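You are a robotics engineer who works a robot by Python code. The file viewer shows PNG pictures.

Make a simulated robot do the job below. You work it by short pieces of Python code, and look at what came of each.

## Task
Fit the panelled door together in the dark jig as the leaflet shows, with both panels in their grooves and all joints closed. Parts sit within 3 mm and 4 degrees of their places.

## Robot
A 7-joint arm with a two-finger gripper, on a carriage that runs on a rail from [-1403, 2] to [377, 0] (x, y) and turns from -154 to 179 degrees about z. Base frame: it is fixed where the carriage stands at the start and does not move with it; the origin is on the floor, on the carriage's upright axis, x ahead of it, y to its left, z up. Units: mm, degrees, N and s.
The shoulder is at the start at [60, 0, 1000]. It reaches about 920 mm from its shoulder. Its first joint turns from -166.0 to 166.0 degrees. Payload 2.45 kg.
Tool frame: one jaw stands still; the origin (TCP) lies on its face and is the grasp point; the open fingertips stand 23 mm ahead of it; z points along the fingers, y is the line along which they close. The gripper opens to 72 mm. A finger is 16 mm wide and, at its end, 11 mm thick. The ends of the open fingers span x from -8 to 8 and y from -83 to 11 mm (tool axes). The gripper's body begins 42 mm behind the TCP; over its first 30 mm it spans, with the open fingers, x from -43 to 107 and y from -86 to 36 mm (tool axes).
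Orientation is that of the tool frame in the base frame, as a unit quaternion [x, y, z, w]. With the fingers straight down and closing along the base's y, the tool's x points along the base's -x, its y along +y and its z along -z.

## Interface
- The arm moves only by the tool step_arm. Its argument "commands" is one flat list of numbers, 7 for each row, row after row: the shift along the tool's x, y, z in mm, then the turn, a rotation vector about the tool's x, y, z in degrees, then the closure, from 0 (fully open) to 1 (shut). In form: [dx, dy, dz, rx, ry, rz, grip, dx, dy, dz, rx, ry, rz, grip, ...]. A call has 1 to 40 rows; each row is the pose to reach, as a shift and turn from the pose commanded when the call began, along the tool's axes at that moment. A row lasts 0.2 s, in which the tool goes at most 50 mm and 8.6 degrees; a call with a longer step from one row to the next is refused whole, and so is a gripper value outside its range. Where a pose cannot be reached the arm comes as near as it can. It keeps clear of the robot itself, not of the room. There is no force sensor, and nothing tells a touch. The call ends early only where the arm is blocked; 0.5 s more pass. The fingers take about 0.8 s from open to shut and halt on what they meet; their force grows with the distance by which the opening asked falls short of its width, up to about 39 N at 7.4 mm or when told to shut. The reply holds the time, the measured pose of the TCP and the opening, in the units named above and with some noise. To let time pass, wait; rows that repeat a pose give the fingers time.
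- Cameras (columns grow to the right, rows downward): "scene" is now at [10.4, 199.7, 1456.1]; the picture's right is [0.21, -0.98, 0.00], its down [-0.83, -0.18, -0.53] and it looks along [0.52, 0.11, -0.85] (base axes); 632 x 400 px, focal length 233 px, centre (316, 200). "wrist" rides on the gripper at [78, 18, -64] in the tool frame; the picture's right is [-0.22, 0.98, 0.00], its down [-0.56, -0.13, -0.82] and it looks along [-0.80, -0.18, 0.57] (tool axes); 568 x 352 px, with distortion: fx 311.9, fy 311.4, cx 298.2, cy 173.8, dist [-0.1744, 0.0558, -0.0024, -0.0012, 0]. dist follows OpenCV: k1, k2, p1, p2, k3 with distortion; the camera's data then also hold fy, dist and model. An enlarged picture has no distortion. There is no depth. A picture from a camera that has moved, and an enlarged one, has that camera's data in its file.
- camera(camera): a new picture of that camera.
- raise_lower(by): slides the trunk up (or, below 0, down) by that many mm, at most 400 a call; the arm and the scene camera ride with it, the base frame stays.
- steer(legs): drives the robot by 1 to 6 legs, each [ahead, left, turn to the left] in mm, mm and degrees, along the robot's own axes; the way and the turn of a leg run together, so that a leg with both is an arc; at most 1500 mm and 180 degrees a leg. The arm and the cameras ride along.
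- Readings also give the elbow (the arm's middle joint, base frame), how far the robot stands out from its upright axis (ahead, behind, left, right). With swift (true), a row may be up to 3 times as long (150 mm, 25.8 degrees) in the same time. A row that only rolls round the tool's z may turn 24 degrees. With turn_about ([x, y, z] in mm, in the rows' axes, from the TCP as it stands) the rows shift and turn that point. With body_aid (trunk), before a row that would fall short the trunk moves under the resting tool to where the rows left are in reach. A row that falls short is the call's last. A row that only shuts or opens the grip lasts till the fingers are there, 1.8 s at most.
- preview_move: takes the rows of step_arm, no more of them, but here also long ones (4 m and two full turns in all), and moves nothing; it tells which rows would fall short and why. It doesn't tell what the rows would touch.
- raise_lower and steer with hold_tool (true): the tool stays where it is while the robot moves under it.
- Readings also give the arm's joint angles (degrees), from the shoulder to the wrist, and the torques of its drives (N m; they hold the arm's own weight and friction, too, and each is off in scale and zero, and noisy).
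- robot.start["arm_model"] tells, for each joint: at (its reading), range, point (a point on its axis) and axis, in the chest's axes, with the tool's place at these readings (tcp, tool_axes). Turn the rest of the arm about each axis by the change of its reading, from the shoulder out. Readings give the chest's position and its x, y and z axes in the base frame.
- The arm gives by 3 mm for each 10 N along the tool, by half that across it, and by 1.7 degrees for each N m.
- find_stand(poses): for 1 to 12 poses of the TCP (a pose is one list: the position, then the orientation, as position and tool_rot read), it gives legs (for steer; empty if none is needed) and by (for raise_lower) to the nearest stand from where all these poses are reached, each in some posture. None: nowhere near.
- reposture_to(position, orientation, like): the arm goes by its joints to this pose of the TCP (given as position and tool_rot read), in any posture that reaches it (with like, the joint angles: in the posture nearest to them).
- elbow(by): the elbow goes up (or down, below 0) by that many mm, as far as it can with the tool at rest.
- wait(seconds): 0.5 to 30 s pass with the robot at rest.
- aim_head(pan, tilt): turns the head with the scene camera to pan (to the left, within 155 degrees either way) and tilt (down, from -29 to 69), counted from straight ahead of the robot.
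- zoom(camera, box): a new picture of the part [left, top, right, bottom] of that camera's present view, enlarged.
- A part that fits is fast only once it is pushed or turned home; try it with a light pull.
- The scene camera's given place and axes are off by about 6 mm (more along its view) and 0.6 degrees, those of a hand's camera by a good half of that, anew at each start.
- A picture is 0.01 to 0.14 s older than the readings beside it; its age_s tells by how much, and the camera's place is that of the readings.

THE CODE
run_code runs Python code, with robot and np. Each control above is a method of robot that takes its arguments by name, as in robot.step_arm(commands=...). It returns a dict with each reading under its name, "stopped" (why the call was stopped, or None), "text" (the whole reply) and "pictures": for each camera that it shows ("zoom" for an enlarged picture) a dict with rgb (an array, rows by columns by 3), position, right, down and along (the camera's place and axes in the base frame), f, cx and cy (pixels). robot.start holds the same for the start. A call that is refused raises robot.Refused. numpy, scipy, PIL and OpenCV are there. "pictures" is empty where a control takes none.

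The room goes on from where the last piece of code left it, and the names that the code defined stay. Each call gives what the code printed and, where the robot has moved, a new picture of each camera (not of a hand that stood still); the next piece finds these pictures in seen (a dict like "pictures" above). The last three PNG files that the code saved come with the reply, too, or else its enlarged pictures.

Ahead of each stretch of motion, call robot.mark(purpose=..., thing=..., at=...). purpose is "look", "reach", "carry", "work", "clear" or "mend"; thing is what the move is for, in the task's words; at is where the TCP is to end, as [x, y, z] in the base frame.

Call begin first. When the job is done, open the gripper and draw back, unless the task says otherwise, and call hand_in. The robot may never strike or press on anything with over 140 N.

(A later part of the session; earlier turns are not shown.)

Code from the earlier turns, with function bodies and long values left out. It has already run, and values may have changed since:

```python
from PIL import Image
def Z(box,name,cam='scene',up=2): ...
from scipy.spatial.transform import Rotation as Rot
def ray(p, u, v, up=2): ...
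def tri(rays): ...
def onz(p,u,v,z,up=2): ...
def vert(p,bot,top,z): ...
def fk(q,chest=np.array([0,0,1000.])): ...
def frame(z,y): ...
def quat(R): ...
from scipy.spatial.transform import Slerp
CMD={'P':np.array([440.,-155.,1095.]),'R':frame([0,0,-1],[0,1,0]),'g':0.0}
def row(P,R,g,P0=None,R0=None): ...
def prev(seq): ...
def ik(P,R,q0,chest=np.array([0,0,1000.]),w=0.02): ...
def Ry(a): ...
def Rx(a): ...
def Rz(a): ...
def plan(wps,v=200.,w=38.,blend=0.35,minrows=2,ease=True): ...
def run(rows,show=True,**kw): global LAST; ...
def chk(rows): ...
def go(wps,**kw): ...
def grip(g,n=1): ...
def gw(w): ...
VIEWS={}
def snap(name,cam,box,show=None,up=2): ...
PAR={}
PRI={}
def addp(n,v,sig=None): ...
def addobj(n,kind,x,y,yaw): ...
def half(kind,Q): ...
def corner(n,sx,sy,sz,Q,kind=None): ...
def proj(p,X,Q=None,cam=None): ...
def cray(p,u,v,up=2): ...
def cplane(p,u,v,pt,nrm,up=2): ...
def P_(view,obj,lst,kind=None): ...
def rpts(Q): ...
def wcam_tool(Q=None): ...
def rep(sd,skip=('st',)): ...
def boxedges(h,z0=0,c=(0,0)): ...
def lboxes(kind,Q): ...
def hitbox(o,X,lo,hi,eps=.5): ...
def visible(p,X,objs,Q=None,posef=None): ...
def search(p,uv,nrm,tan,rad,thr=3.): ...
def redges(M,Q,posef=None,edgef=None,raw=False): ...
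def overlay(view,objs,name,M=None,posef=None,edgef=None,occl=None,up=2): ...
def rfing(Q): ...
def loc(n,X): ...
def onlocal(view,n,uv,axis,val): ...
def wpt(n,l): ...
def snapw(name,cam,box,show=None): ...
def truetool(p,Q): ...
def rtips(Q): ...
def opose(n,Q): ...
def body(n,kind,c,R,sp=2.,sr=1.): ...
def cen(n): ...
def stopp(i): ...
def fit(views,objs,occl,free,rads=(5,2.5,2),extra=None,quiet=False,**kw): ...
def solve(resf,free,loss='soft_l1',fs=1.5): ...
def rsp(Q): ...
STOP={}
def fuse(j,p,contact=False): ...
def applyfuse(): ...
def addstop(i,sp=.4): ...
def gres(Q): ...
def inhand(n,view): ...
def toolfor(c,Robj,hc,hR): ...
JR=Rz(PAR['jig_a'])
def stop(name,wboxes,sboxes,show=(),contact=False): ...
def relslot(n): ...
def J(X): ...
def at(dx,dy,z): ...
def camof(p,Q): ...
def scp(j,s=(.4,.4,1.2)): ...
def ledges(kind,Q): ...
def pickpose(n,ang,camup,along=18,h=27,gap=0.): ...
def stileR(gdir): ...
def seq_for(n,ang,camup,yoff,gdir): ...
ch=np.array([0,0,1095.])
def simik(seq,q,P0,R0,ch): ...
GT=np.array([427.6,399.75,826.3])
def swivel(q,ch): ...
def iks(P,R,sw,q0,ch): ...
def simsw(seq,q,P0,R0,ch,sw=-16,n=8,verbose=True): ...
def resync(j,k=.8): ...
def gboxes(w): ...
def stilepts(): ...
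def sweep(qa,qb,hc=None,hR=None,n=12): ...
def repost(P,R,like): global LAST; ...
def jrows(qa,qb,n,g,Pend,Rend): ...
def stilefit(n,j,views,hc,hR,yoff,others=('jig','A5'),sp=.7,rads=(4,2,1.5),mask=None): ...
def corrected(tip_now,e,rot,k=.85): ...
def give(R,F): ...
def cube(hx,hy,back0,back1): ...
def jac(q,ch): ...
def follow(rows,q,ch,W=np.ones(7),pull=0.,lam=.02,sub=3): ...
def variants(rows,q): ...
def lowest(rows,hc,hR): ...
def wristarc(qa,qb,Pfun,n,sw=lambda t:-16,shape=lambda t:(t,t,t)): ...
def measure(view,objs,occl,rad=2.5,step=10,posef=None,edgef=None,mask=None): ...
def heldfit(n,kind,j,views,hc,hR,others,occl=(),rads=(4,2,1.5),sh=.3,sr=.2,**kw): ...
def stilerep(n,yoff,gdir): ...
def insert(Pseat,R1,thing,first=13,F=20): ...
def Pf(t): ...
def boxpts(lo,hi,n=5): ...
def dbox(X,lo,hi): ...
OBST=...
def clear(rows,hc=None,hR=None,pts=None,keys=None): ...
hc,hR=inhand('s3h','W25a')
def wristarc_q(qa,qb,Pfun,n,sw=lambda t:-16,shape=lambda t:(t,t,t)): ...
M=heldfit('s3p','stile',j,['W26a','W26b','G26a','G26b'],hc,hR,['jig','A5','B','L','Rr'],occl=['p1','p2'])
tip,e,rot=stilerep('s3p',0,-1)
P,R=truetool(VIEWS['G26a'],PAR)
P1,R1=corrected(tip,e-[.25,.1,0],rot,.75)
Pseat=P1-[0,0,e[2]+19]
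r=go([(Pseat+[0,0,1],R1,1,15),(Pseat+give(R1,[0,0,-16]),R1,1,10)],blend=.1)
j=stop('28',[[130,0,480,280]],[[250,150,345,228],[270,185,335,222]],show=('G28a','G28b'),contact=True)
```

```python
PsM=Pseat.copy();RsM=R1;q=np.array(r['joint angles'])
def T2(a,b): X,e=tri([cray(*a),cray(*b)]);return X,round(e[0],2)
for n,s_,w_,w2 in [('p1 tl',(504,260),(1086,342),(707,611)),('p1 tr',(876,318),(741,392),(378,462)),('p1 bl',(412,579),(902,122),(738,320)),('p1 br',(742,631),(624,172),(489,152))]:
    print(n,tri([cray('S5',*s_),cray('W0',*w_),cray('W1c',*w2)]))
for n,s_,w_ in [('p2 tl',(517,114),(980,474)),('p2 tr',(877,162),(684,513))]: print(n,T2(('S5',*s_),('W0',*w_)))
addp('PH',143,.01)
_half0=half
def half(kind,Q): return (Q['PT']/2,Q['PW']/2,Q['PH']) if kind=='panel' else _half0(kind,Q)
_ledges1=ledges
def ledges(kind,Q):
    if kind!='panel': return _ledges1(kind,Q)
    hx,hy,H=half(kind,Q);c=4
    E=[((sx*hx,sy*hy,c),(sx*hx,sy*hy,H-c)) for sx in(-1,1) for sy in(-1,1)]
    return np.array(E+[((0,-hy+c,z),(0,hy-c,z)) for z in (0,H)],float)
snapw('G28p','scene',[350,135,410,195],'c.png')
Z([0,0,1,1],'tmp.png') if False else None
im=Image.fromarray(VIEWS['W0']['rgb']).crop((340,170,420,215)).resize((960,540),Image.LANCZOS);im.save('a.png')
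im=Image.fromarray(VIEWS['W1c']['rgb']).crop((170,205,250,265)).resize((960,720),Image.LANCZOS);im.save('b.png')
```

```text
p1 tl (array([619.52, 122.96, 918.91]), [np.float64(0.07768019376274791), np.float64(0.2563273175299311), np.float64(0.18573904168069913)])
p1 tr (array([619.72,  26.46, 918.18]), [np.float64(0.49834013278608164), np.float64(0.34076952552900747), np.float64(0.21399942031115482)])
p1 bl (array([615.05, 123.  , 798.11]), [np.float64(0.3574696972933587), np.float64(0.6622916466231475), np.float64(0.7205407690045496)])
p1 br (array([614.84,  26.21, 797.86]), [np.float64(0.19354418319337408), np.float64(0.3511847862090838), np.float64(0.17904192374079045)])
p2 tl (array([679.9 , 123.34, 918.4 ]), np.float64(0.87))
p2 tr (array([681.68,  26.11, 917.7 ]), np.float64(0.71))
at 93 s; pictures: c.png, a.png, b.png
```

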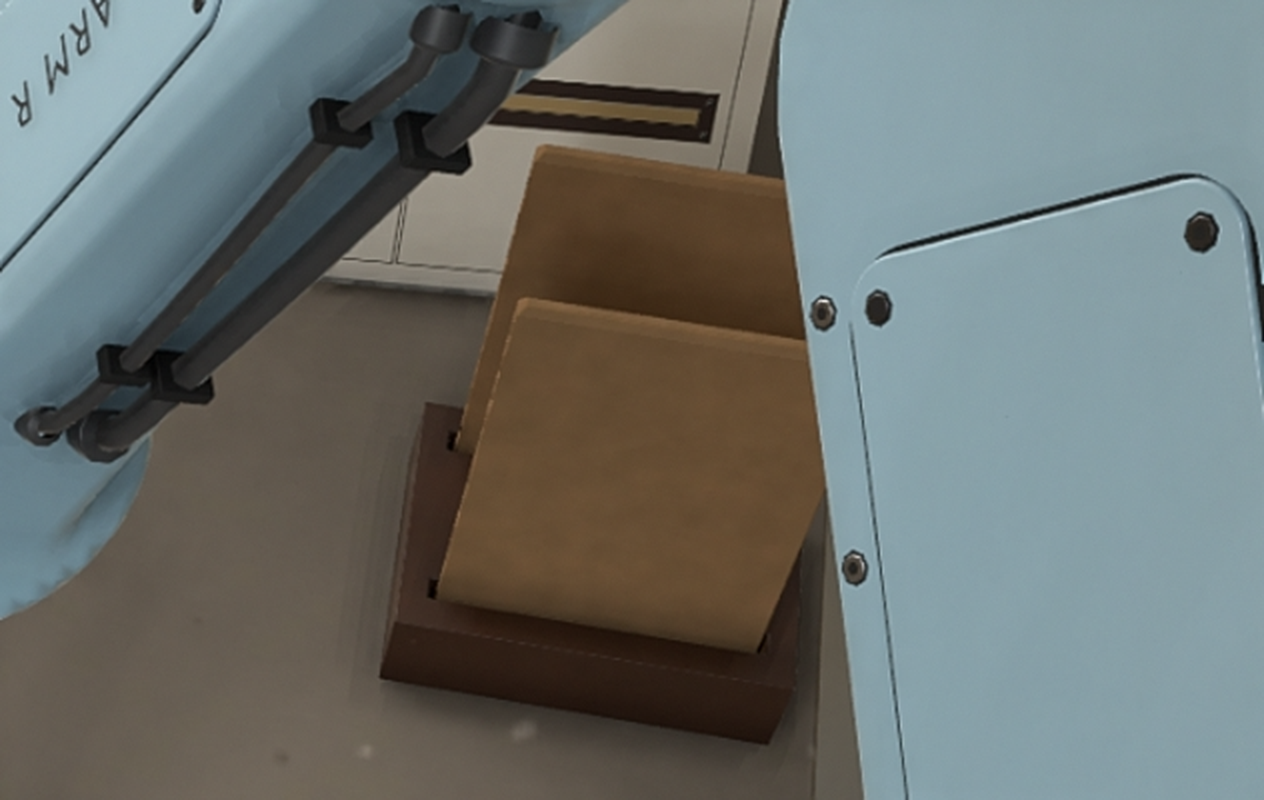

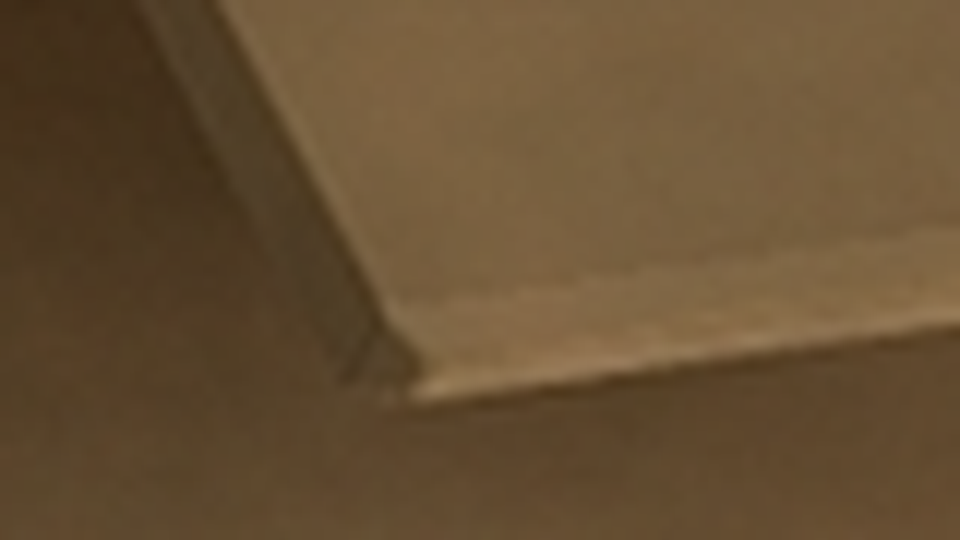

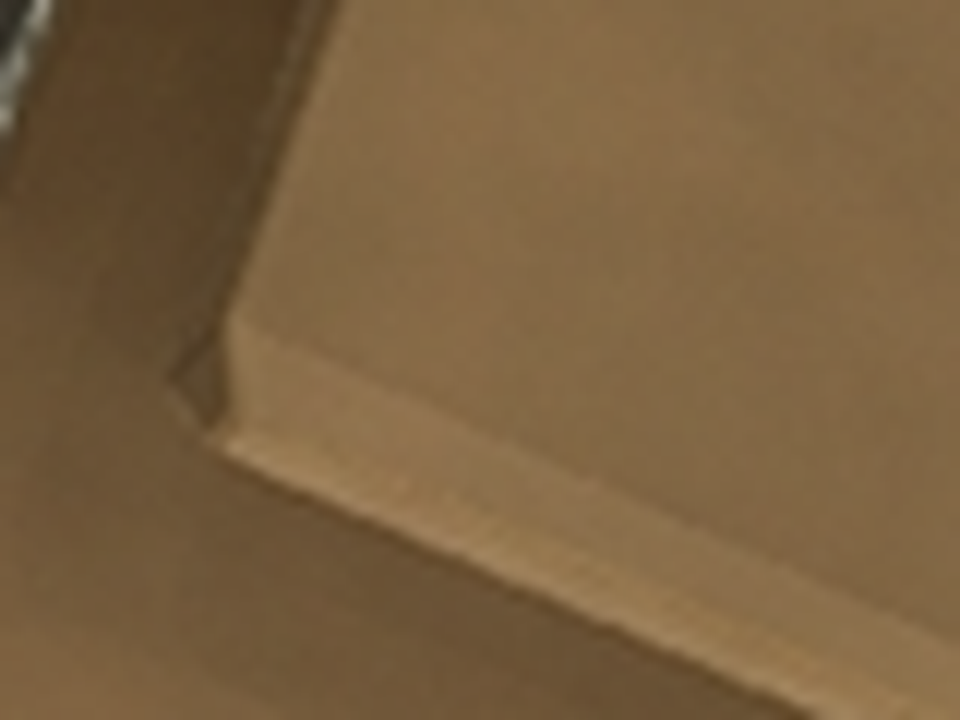

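```python
def ledges(kind,Q):
    if kind!='panel': return _ledges1(kind,Q)
    hx,hy,H=half(kind,Q);c=4
    E=[((sx*hx,sy*hy,c),(sx*hx,sy*hy,H-c)) for sx in(-1,1) for sy in(-1,1)]
    return np.array(E+[((sx*1.2,-hy+2.5,z),(sx*1.2,hy-2.5,z)) for z in (0,H) for sx in(-1,1)],float)
_lboxes0=lboxes
def lboxes(kind,Q):
    if kind!='panel': return _lboxes0(kind,Q)
    hx,hy,H=half(kind,Q);return np.array([((-hx,-hy,4),(hx,hy,H-4)),((-1.3,-hy+2,0),(1.3,hy-2,H))],float)
PAR['PW']=96.7;PRI['PT']=(6,.3)
f1=body('q1','panel',[620,74.7,922.5-71.5],Ry(2.2),[1,1,1.5],[.3,.7,.5]);f2=body('q2','panel',[681,74.7,922.5-71.5],Ry(2.2),[1,1,1.5],[.3,.7,.5])
scp(j)
M=fit(['S5','W0','W1c','W20a','W24a','W25a'],['q1','q2'],['q1','q2','rack','s3'],f1+f2+['PW','PT'],rads=(3,2,1.5))
overlay('W1c',['q1','q2','rack'],'a.png',M);overlay('S5',['q1','q2','rack'],'b.png',M)
for n in('q1','q2'): print(n,'top',wpt(n,[0,0,143]),'bottom',wpt(n,[0,0,0]))
RW_=frame([0,0,-1],[1,0,0])
def ppick(n,gap=0,depth=20):   # TCP depth below the panel's top
    o,R=opose(n,PAR);return o+R@[3+gap,0,143-depth],R@RW_
Pp,Rp=ppick('q1',2,8)
Pu=PsM+[3,-4,80];sl=Slerp([0,1],Rot.from_matrix([RsM,Rp]))
sav=dict(CMD);CMD['P']=PsM+[3,0,0]
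rows=plan([(Pu,RsM,gw(28),150),(np.array([520,270,1040.]),sl(.45).as_matrix(),gw(25)),(Pp+[-10,15,70],sl(.95).as_matrix(),gw(22)),(Pp+[1,0,42],Rp,gw(22),80)]);CMD.update(sav)
variants(rows,q);clear(rows,keys=['right','panels'])
for yo in(63.6,-63.6):
    Pin=GT+JR@[3,yo,128.5]
    rows2=rows+[(Pp,Rp),(Pp+[0,0,60],Rp),((Pp+Pin)/2+[0,0,170],RW_),(Pin+[0,0,165],RW_)];print(yo);variants(rows2,q);variants(rows2+[(Pin+[0,0,80],RW_),(Pin,RW_)],q)
```

```text
q1_x 619.67(0.09), q1_y 74.79(0.03), q1_z 850.67(0.07), q1_rx -0.02(0.05), q1_ry 0.29(0.10), q1_rz -0.54(0.09), q2_x 679.40(0.18), q2_y 74.67(0.05), q2_z 851.50(0.14), q2_rx -0.11(0.07), q2_ry 0.12(0.23), q2_rz -0.48(0.14), PW 96.75(0.06), PT 5.99(0.16) | n 484 med 0.42
q1 top [622.78  74.79 922.1 ] bottom [616.56  74.79 779.24]
q2 top [682.29  74.78 922.94] bottom [676.5   74.56 780.06]
    end [-18.  49. -18.  88.   3.  57.  69.] sw 13 err 0.0 margin 31(j4) maxstep 13
    end [-13.  48. -10.  88.  -5.  56.  76.] sw 7 err 0.0 margin 31(j4) maxstep 13
    end [-10.  48.  -4.  88. -10.  55.  80.] sw 3 err 0.0 margin 31(j4) maxstep 15
    end [ -4.  48.   5.  88. -19.  55.  87.] sw -4 err 0.0 margin 31(j4) maxstep 15
   right [10, 11, 23, 36, 43, 56, 48, 49, 64, 83, 106, 136, 158, 174, 185, 190, 192, 193]
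   panels [190, 197, 208, 221, 228, 229, 207, 184, 163, 132, 96, 65, 48, 37, 26, 18, 13, 11]
63.6
    end [-63.  39. -20.  75.  -9.  81. 109.] sw 14 err 0.0 margin 31(j4) maxstep 26
    end [-55.  38.  -7.  75. -18.  80. 116.] sw 4 err 0.0 margin 31(j4) maxstep 23
    end [-47.  38.   7.  75. -27.  80. 122.] sw -5 err 0.0 margin 31(j4) maxstep 22
    end [-40.  39.  21.  75. -37.  81. 128.] sw -14 err 0.0 margin 31(j4) maxstep 20
    end [-62.  50. -17.  84.   3.  56. 113.] sw 13 err 0.0 margin 31(j4) maxstep 26
    end [-54.  49.  -4.  84. -11.  54. 124.] sw 3 err 0.0 margin 31(j4) maxstep 23
    end [-47.  49.   7.  84. -21.  55. 132.] sw -5 err 0.0 margin 31(j4) maxstep 22
    end [-40.  51.  19.  84. -35.  57. 141.] sw -15 err 0.0 margin 31(j7) maxstep 20
-63.6
    end [-57.  26. -21.  98.  -8.  68. 104.] sw 10 err 0.0 margin 31(j4) maxstep 21
    end [-47.  25.  -7.  98. -15.  67. 111.] sw 3 err 0.0 margin 31(j4) maxstep 20
    end [-38.  25.   5.  98. -21.  67. 116.] sw -2 err 0.0 margin 31(j4) maxstep 21
    end [-28.  26.  20.  98. -29.  68. 123.] sw -9 err 0.0 margin 31(j4) maxstep 21
    end [-54.  41. -16. 107.   8.  41. 106.] sw 10 err 0.0 margin 31(j4) maxstep 21
    end [-45.  40.  -4. 107.  -6.  39. 118.] sw 2 err 0.0 margin 31(j4) maxstep 20
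    end [-39.  40.   5. 107. -16.  40. 127.] sw -3 err 0.0 margin 31(j4) maxstep 21
    end [-30.  41.  18. 107. -31.  41. 139.] sw -11 err 0.0 margin 31(j4) maxstep 21
at 93 s; pictures: a.png, b.png
```

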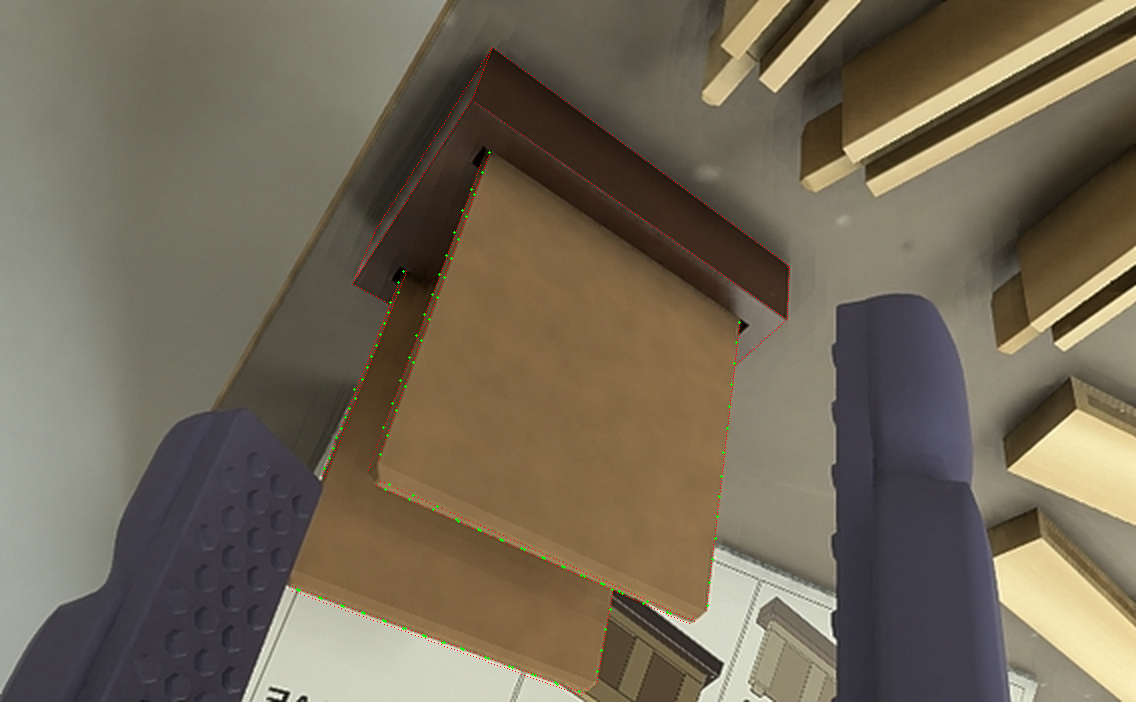

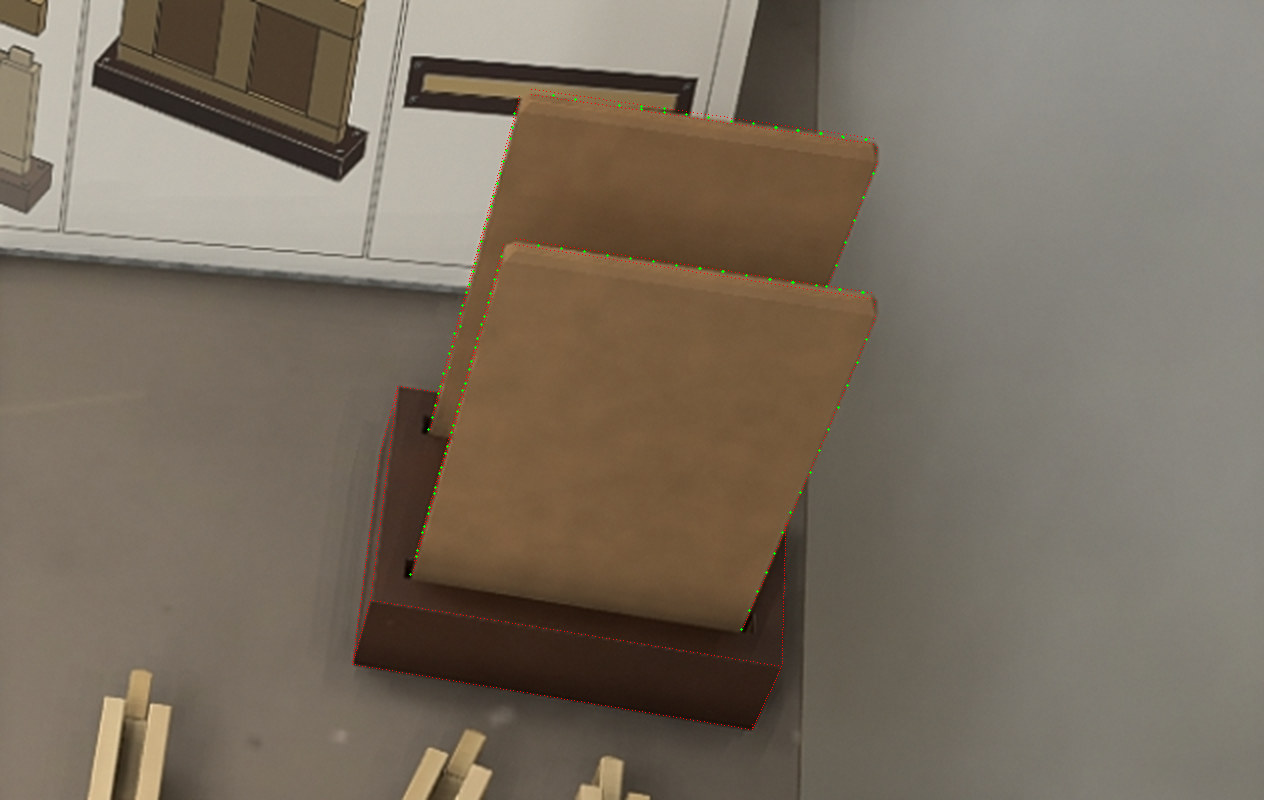

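```python
OBST['mid']=[((418,377.5,826),(437,422,956.3)),((424,385,956),(431,414.5,975.3))]
Rp=Ry(1.6)@RW_
robot.mark(purpose='clear',thing='middle upright',at=list(map(float,Pu)))
Ps=PsM+[0,0,.3]
r=run([(Ps,RsM,1),(Ps,RsM,gw(28)),(Ps+[1.5,0,.3],RsM,gw(28)),(PsM+[3,0,4],RsM,gw(28))])
robot.mark(purpose='reach',thing='front panel',at=[623,74.8,908])
sl=Slerp([0,1],Rot.from_matrix([RsM,Rp]));Ph=np.array([628.,74.8,957])
rows=plan([(PsM+[3,-2,88],RsM,gw(28),150),(np.array([520,270,1040.]),sl(.45).as_matrix(),gw(25)),(Ph+[-10,15,30],sl(.95).as_matrix(),gw(20)),(Ph,Rp,gw(20),80)],blend=.25)
clear(rows,keys=['mid','right']);print(chk(rows))
r=run(rows);print(r['text'].split('elbow')[1][:300])
j=stop('29',[[130,0,480,280],[0,0,568,352]],[[232,160,345,235],[350,125,415,195]],show=('W29a','G29a','G29b'))
```

```text
t 94.1 pos [439.6 392.2 939. ] err [ 0.16 -0.69 -0.1 ] rot err [ 0.13 -0.33 -0.12] w 27.4 
 q [-17.3, 47.5, 23.0, 115.5, 98.8, 27.5, 10.8] tq [-0.05, -20.26, 3.33, -3.93, 0.17, 1.13, 0.04] stopped None
   right [10, 19, 37, 49, 56, 62, 48, 58, 74, 95, 121, 149, 171, 184, 190, 192, 192]
   mid [2, 2, 8, 16, 30, 53, 83, 117, 149, 183, 219, 250, 268, 279, 284, 286, 286]
every row is in reach
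t 97.8 pos [630.1  74.1 957. ] err [ 2.1 -0.7  0. ] rot err [ 0.08 -0.22  0.16] w 19.9 
 q [-18.2, 48.3, -17.6, 88.3, 3.3, 55.6, 68.7] tq [-0.45, -23.31, -1.82, -5.66, 0.05, 0.33, -0.04] stopped None
: [374.3, 92.2, 1340.0]
joints allow a turn about the tool's z of: [190.0, -280.0]
trunk travel left (down, up): [-578.0, 12.0]
robot x, y, heading: [-0.1, 2.7, -0.0]
stands out: [691.0, 1613.0, 231.0, 218.0]
chest position: [0.5, 0.2, 1094.5]
chest axes: [[1.0, 0.0, 0.0], [0.0, 1.0, 0.0001], [0.0,
at 98 s; pictures: scene, wrist, a.png, b.png, c.png
```

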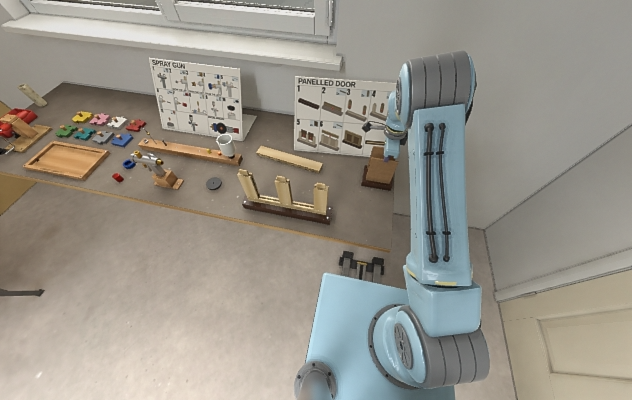

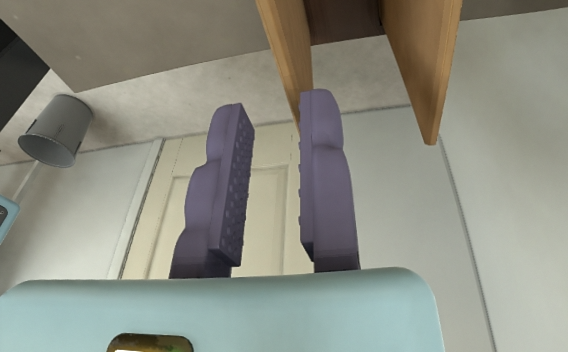

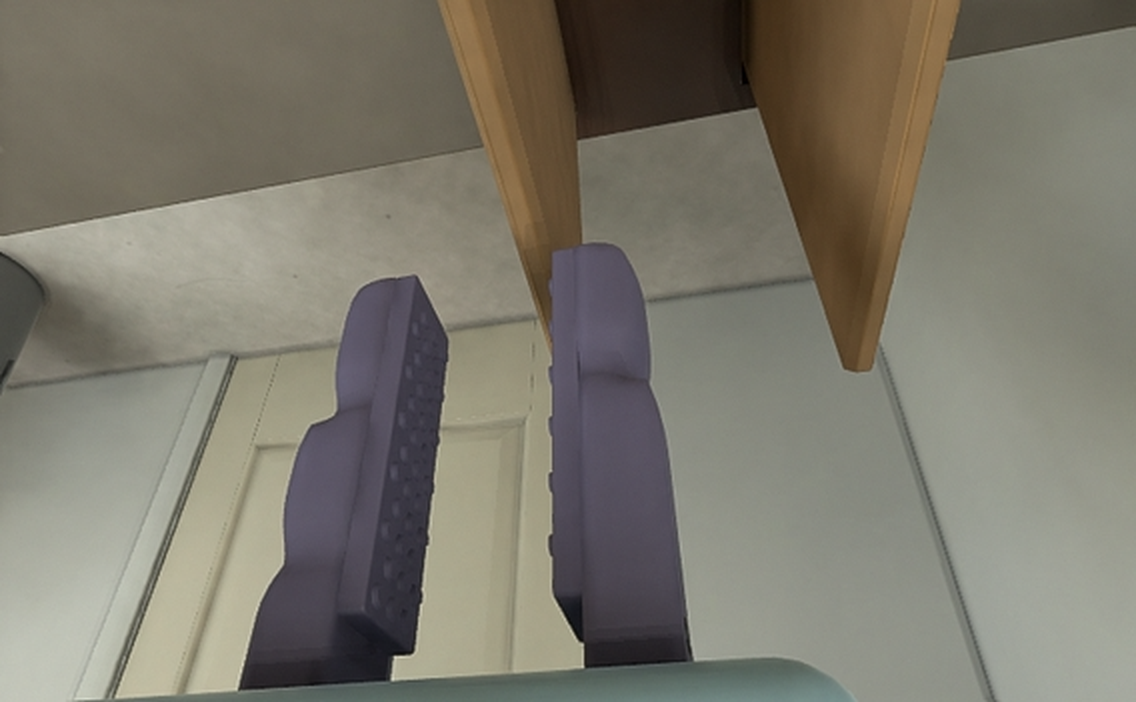

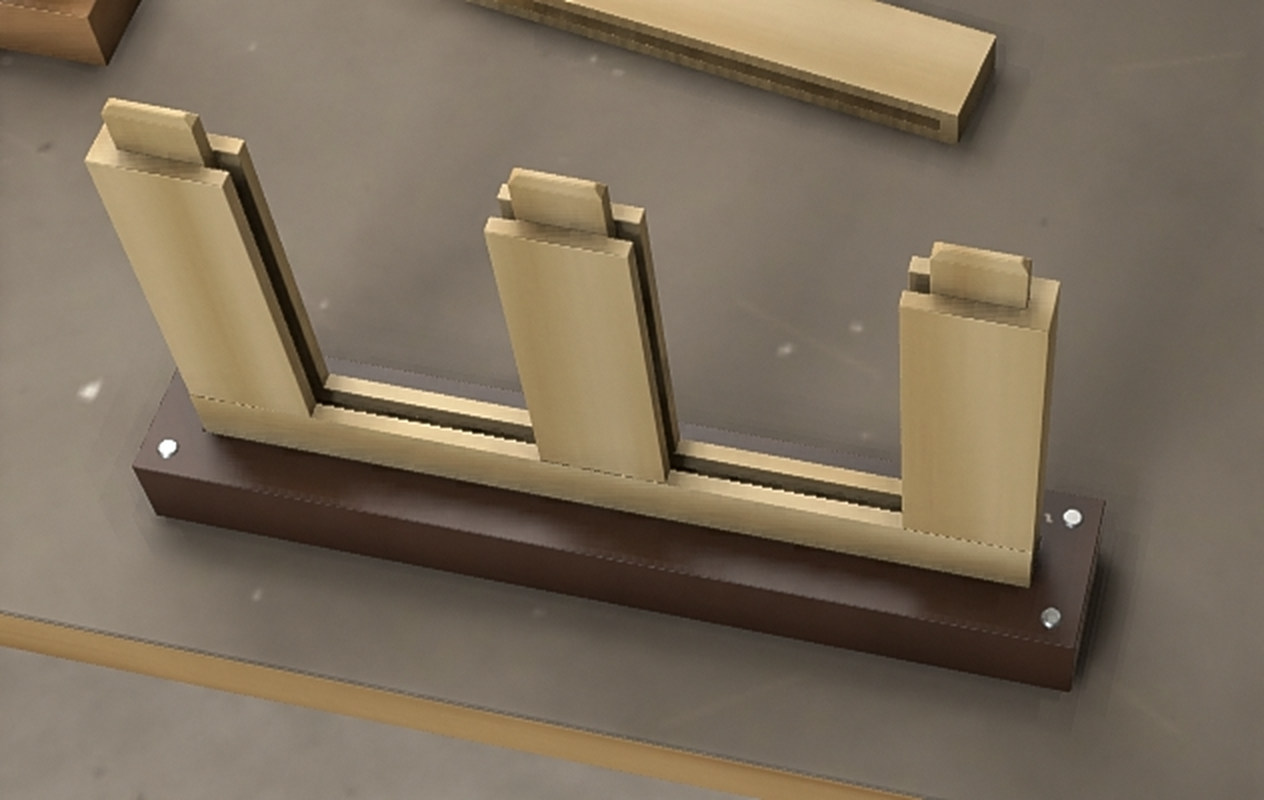

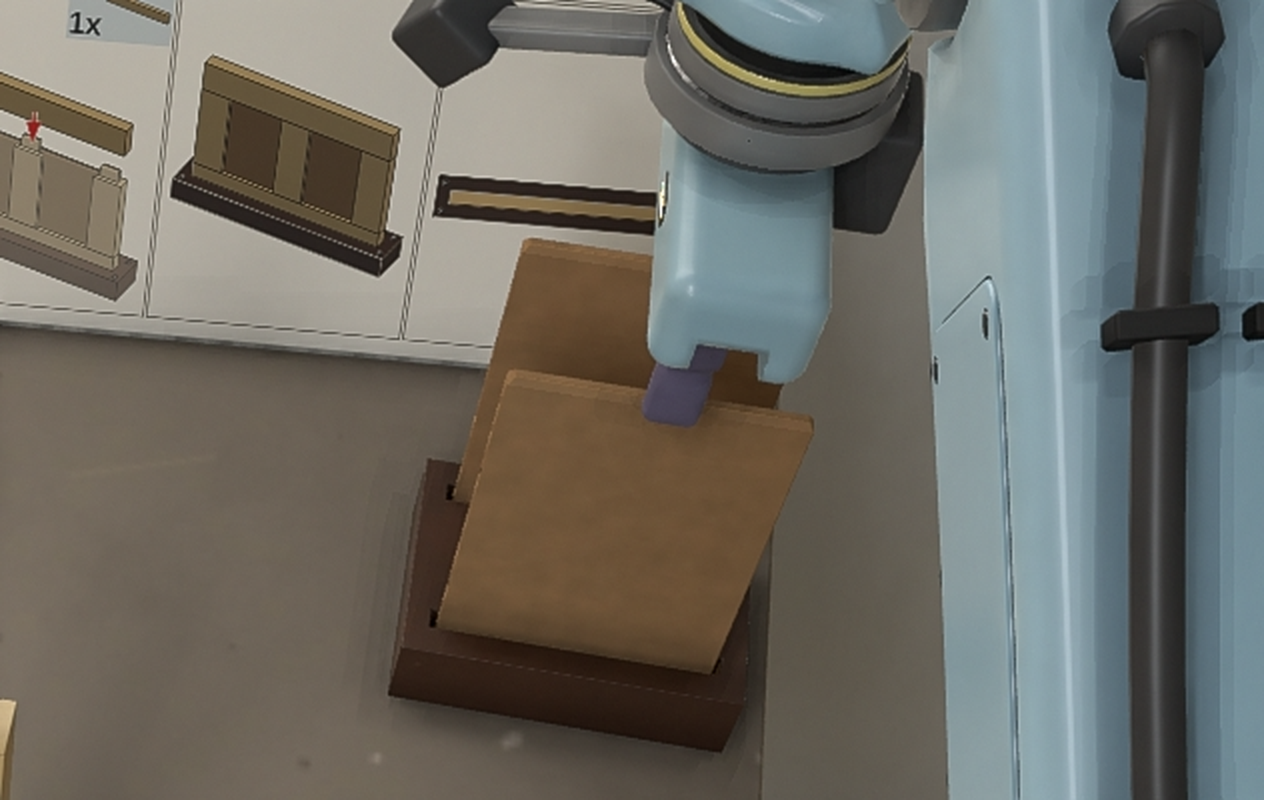

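```python
def fitdoor(views,j,extra=[],others=[],occl=[]):
    fr=[]
    for n,yo,g in (('L',127.3,-1),('Mm',0,-1),('Rr',-127.3,1)):
        fr+=body(n,'stile',GT+JR@[0.2,yo,65],stileR(g),[.5,.6,.15],[.3,.5,.5])
    M=fit(views,['L','Mm','Rr','jig','A5']+others,['L','Mm','Rr','jig','A5']+others+occl,fr+scp(j)+extra,rads=(3,2,1.5),quiet=True)
    for n in('L','Mm','Rr'):
        c=cen(n);Rs=opose(n,PAR)[1];print(n,'foot',JR.T@(c+Rs@[65,0,0]-GT),'top',JR.T@(c-Rs@[65,0,0]-GT),'yaw %.2f'%PAR[n+'_rz'])
    return M
M=fitdoor(['G29a'],j)
M=fit(['W29a','W29b','G29b'],['q1','q2','rack'],['q1','q2','rack'],f1+f2+stopp(j),rads=(5,3,2))
Pn,Rn=truetool(VIEWS['W29a'],PAR);print('true-cmd',Pn-CMD['P'],np.degrees(Rot.from_matrix(Rn@CMD['R'].T).as_rotvec()),'in q1',loc('q1',Pn))
for n in('q1','q2'): print(n,'top',wpt(n,[0,0,143]),'bottom',wpt(n,[0,0,0]))
overlay('W29a',['q1','q2','rack'],'a.png',M)
print('table right edge',[cplane('W29a',*uv,[0,0,PAR['zt']],[0,0,1]) for uv in [(0,236),(240,191),(480,147),(950,60),(1130,27)]])
```

```text
L foot [  0.31 127.64   0.05] top [  0.05 127.42 130.04] yaw -0.08
Mm foot [-0.06 -0.38  0.03] top [  0.21  -0.07 130.03] yaw 0.19
Rr foot [   0.08 -127.68    0.03] top [   0.03 -127.75  130.03] yaw 0.16
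q1_x 620.33(0.29), q1_y 74.84(0.09), q1_z 850.27(0.28), q1_rx 0.03(0.11), q1_ry -0.22(0.13), q1_rz -0.52(0.15), q2_x 679.94(0.31), q2_y 74.73(0.11), q2_z 850.37(0.32), q2_rx 0.08(0.14), q2_ry -0.07(0.15), q2_rz -0.21(0.14), st43_tx -0.33(0.27), st43_ty -0.02(0.29), st43_tz -0.26(0.30), st43_rx 0.02(0.08), st43_ry 0.01(0.09), st43_rz -0.04(0.09) | n 287 med 0.42
true-cmd [ 0.43 -0.5  -0.05] [ 0.06 -0.13  0.08] in q1 [  4.42  -0.41 178.4 ]
q1 top [622.8   74.78 921.73] bottom [617.86  74.9  778.82]
q2 top [682.6   74.61 921.82] bottom [677.28  74.84 778.92]
table right edge [array([355.32,   1.31, 770.28]), array([475.41,   1.4 , 770.28]), array([578.93,   1.07, 770.28]), array([745.95,   0.84, 770.28]), array([800.03,   0.66, 770.28])]
at 98 s; pictures: a.png
```

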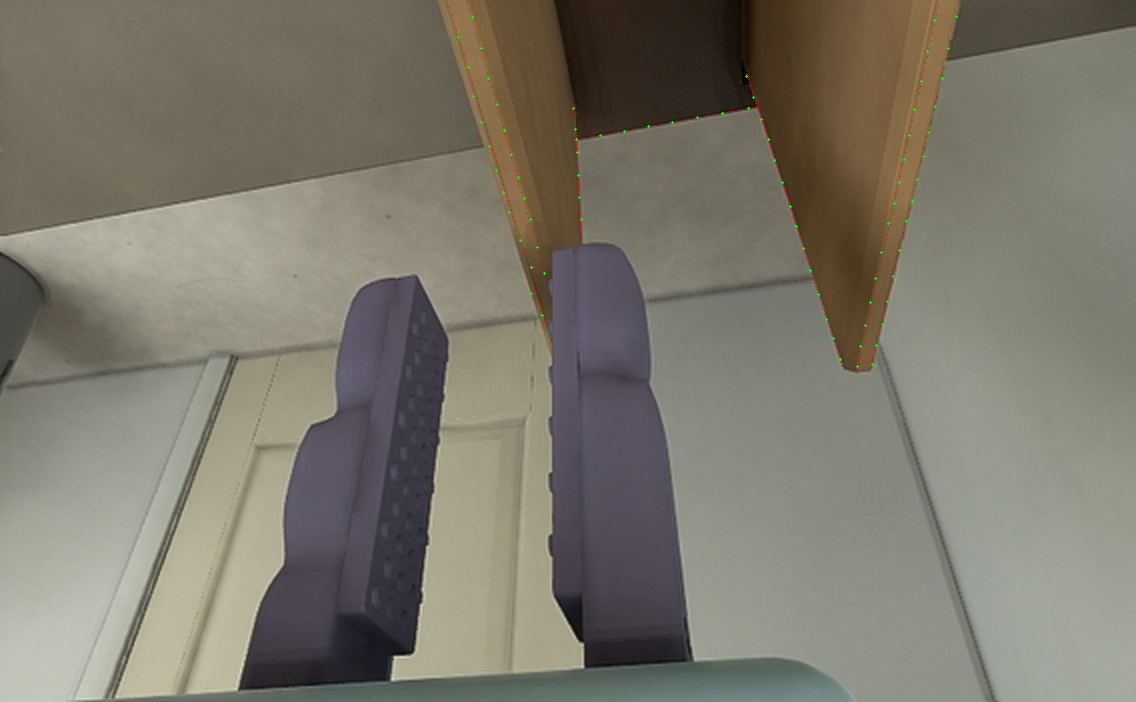

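```python
Pp=np.array([623.5,75.2,907.8])
r=go([(Pp+[4,0,12],Rp,gw(18)),(Pp+[3,0,1],Rp,gw(17),50),(Pp,Rp,gw(16),15)],v=70,blend=.15)
r=grip(1.0)
j=stop('30',[[130,0,480,280],[0,0,568,352]],[[350,125,415,195]],show=('W30a','G30a'))
```

```text
t 99.5 pos [623.9  74.8 908.1] err [ 0.4 -0.4  0.3] rot err [ 0.16 -0.14  0.16] w 16.7 
 q [-17.6, 52.5, -16.2, 89.9, 7.0, 48.9, 69.4] tq [-0.36, -23.8, -1.78, -5.47, 0.1, 0.38, -0.08] stopped None
t 100.3 pos [623.7  75.2 908.9] err [0.2 0.  1.1] rot err [ 0.08 -0.06  0.16] w 6.1 
 q [-17.7, 52.4, -16.3, 89.8, 6.8, 49.2, 69.4] tq [-0.48, -22.47, -2.22, -5.64, -0.1, 0.36, -0.11] stopped None
at 100 s; pictures: scene, wrist, a.png, b.png
```

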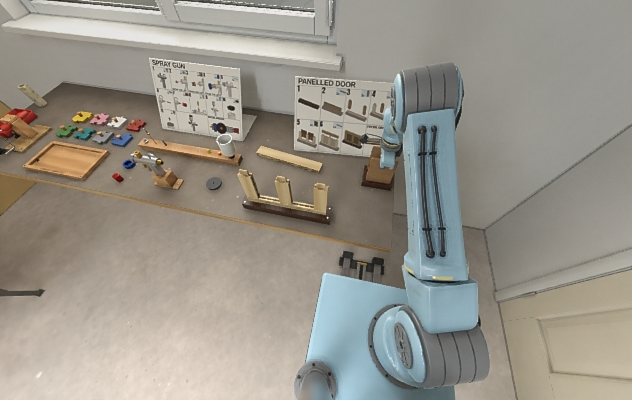

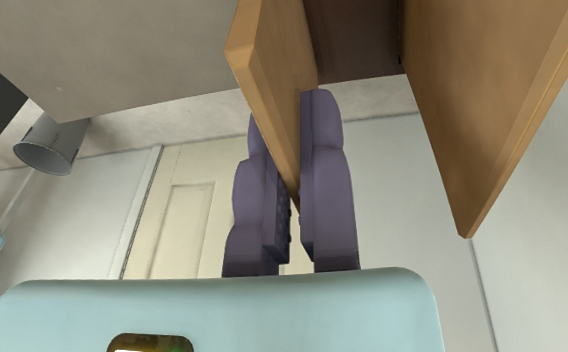

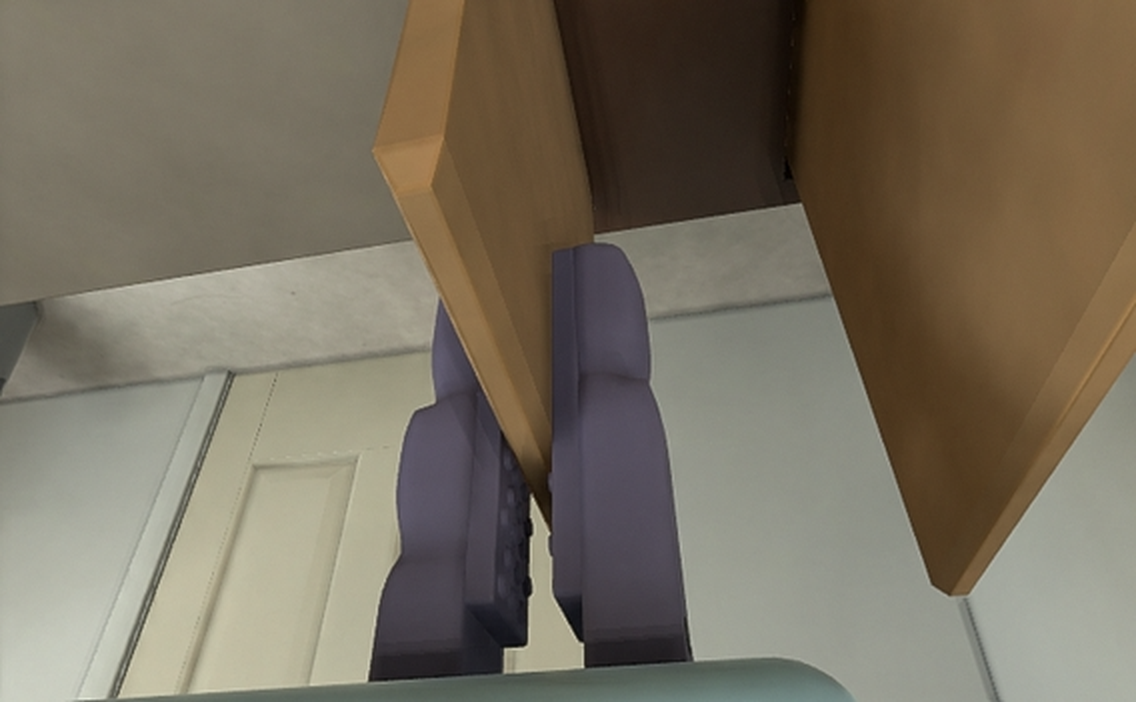

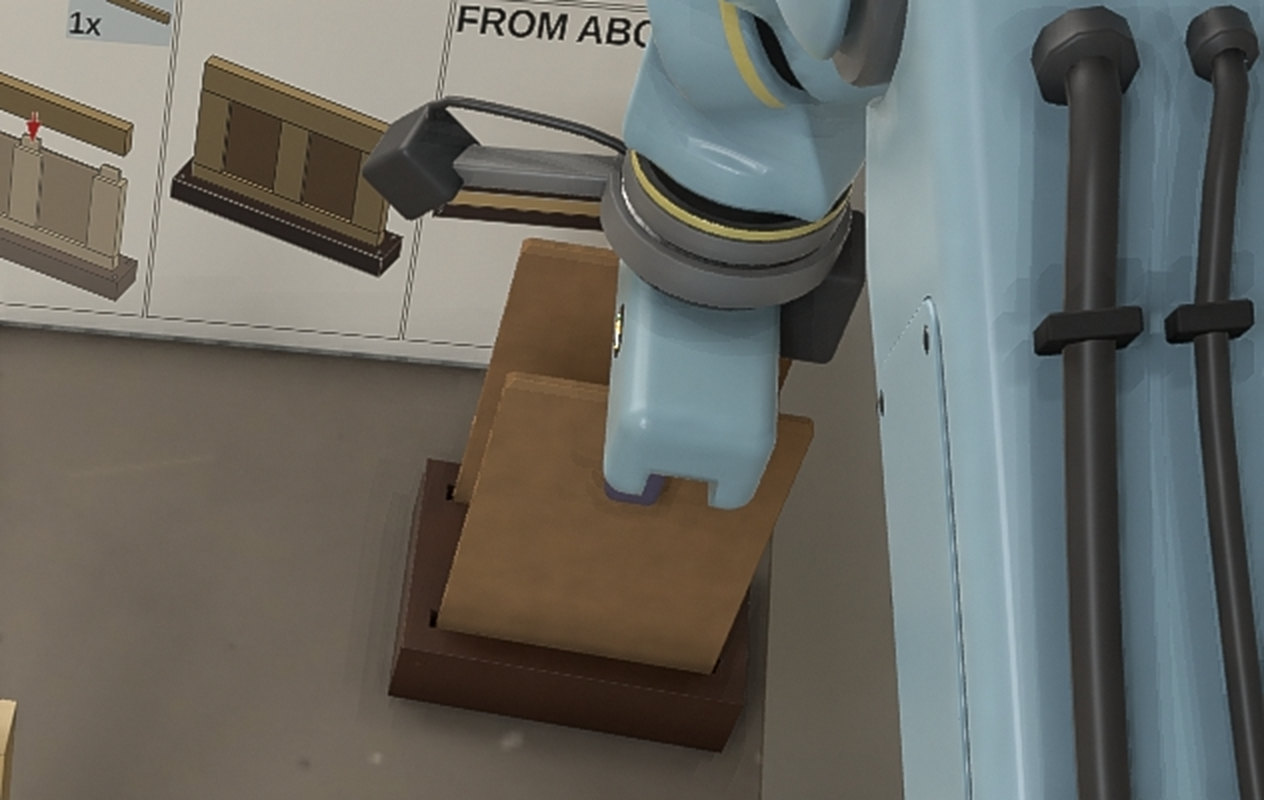

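```python
def panelhand(n,j,views,others):
    P,R=STOP[j];hR0=RW_.T
    o,Rq=opose(n,PAR);c=cen(n)
    hc0=R.T@(c-P);hc0[1]=-2.8
    fr=body(n+'h','panel',P+R@hc0,R@hR0,[.4,.4,.4],[.25,.3,.3])
    M=fit(views,[n+'h']+others,[n+'h']+others,fr+stopp(j),rads=(4,2.5,2))
    hc,hR=inhand(n+'h',views[0]);print(hc,np.degrees(Rot.from_matrix(hR@RW_).as_rotvec()));overlay(views[0],[n+'h']+others,'a.png',M)
    return hc,hR
hc,hR=panelhand('q1',j,['W30a','W30b','G30a'],['q2','rack'])
PANP=boxpts((-3,-48.4,-71.5),(3,48.4,71.5),6)
def carry_panel(yo,hc,hR):
    Pt,Rt=toolfor(GT+JR@[0.1,yo,149+7+71.5],JR,hc,hR);P0=CMD['P'];R0=CMD['R'];up=-R0[:,2]
    rows=plan([(P0+up*45,R0,1,110),(P0+[-30,25,120],R0,1),(Pt+[70,-55,18],Rt,1),(Pt+[8,-3,14],Rt,1,150),(Pt,Rt,1,50)],blend=.25)
    return Pt,Rt,rows
Pt,Rt,rows=carry_panel(63.7,hc,hR);print(Pt);clear(rows,hc,hR,PANP,keys=['right','mid','left']);print(follow(rows,np.array(r['joint angles']),ch),chk(rows))
```

```text
q1h_x 619.45(0.16), q1h_y 74.75(0.08), q1h_z 850.25(0.38), q1h_rx -0.08(0.11), q1h_ry -0.01(0.13), q1h_rz -0.18(0.14), st45_tx 0.05(0.11), st45_ty 0.04(0.24), st45_tz 0.74(0.12), st45_rx 0.11(0.07), st45_ry 0.06(0.07), st45_rz -0.15(0.07) | n 244 med 0.31
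[-0.51 -2.61 58.87] [-0.06 -0.19  0.03]
[ 430.5   463.76 1112.66]
   right [184, 185, 185, 184, 181, 166, 142, 123, 112, 101, 91, 82, 79, 86, 97, 107, 117, 122, 122, 122]
   left [377, 378, 378, 374, 365, 349, 325, 297, 260, 223, 187, 152, 120, 92, 66, 40, 22, 13, 8, 7]
   mid [276, 278, 278, 276, 270, 254, 222, 188, 155, 124, 98, 82, 76, 66, 51, 33, 20, 13, 8, 7]
end [-63.  40. -21.  76.  -8.  80. 109.] sw 14 err 0.0 margin 54(j4) maxstep 4 every row is in reach
at 100 s; pictures: scene, wrist, a.png
```

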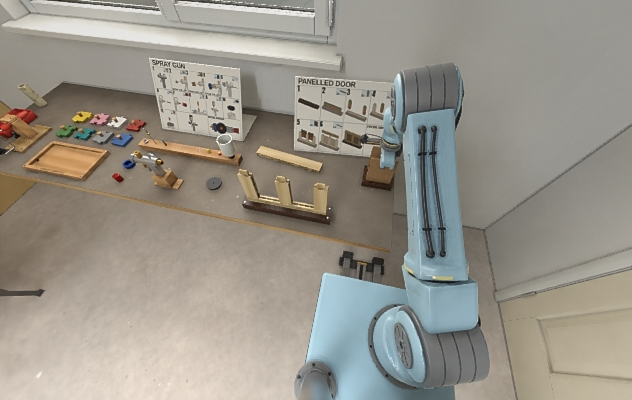

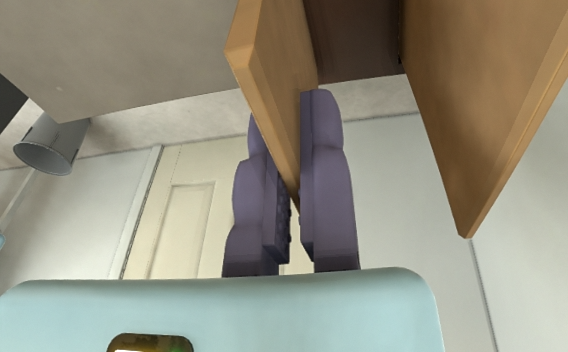

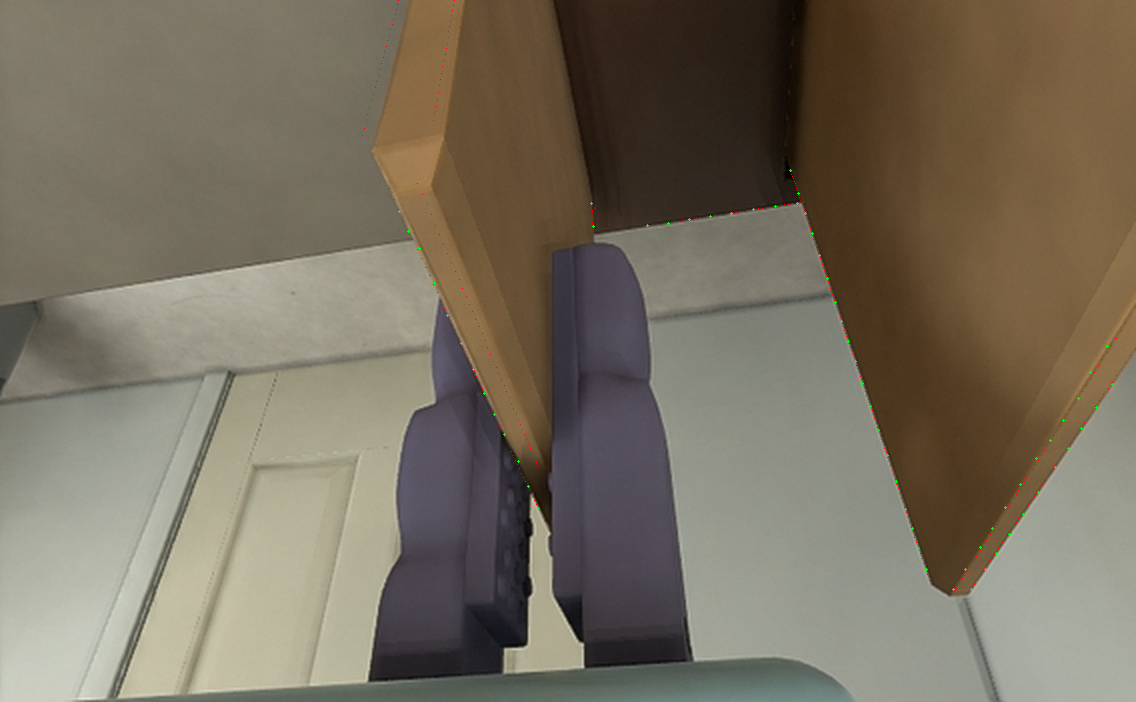

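```python
def ledges(kind,Q):
    if kind!='panel': return _ledges1(kind,Q)
    hx,hy,H=half(kind,Q);c=4
    E=[((sx*hx,sy*hy,c),(sx*hx,sy*hy,H-c)) for sx in(-1,1) for sy in(-1,1)]
    return np.array(E+[((sx*1.65,-hy+2,z),(sx*1.65,hy-2,z)) for z in (0,H) for sx in(-1,1)],float)
def panelhand(n,j,views,others):
    P,R=STOP[j];hR0=RW_.T;c=cen(n)
    hc0=R.T@(c-P);hc0[1]=-2.2
    fr=body(n+'h','panel',P+R@hc0,R@hR0,[.5,.4,.4],[.25,.3,.3])
    M=fit(views,[n+'h']+others,[n+'h']+others,fr+stopp(j),rads=(6,3,2))
    hc,hR=inhand(n+'h',views[0]);print(hc,np.degrees(Rot.from_matrix(hR@RW_).as_rotvec()));overlay(views[0],[n+'h']+others,'a.png',M)
    return hc,hR
hc,hR=panelhand('q1',j,['W30a','W30b','G30a'],['q2','rack'])
def carry_panel(yo,hc,hR):
    Pt,Rt=toolfor(GT+JR@[0.1,yo,149+9+71.5],JR,hc,hR);P0=CMD['P'];R0=CMD['R'];up=-R0[:,2]
    rows=plan([(P0+up*45,R0,1,110),(P0+[-30,25,120],R0,1),(Pt+[70,-55,18],Rt,1),(Pt+[8,-3,14],Rt,1,150),(Pt,Rt,1,50)],blend=.25)
    return Pt,Rt,rows
Pt,Rt,rows=carry_panel(63.7,hc,hR)
robot.mark(purpose='carry',thing='left panel',at=list(map(float,Pt-[0,0,165])))
r=run(rows)
j=stop('31',[[130,0,480,280],[230,0,400,130]],[[228,120,335,225],[228,150,300,200]],show=('W31a','G31a'))
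```

```text
q1h_x 619.56(0.13), q1h_y 74.72(0.08), q1h_z 850.72(0.25), q1h_rx 0.05(0.10), q1h_ry 0.04(0.11), q1h_rz -0.32(0.09), st45_tx -0.23(0.10), st45_ty 0.71(0.16), st45_tz 1.07(0.11), st45_rx -0.01(0.05), st45_ry -0.06(0.07), st45_rz -0.12(0.06) | n 286 med 0.22
[-1.08 -2.34 58.71] [0.1  0.07 0.2 ]
t 104.6 pos [ 428.   464.4 1113.5] err [-2.06 -0.2  -1.01] rot err [-0.01  0.02 -0.08] w 6.1 
 q [-63.8, 39.6, -21.4, 75.5, -8.5, 80.0, 108.7] tq [0.17, -21.82, -1.92, -7.8, 0.11, 0.39, -0.12] stopped None
at 105 s; pictures: scene, wrist, a.png, b.png
```

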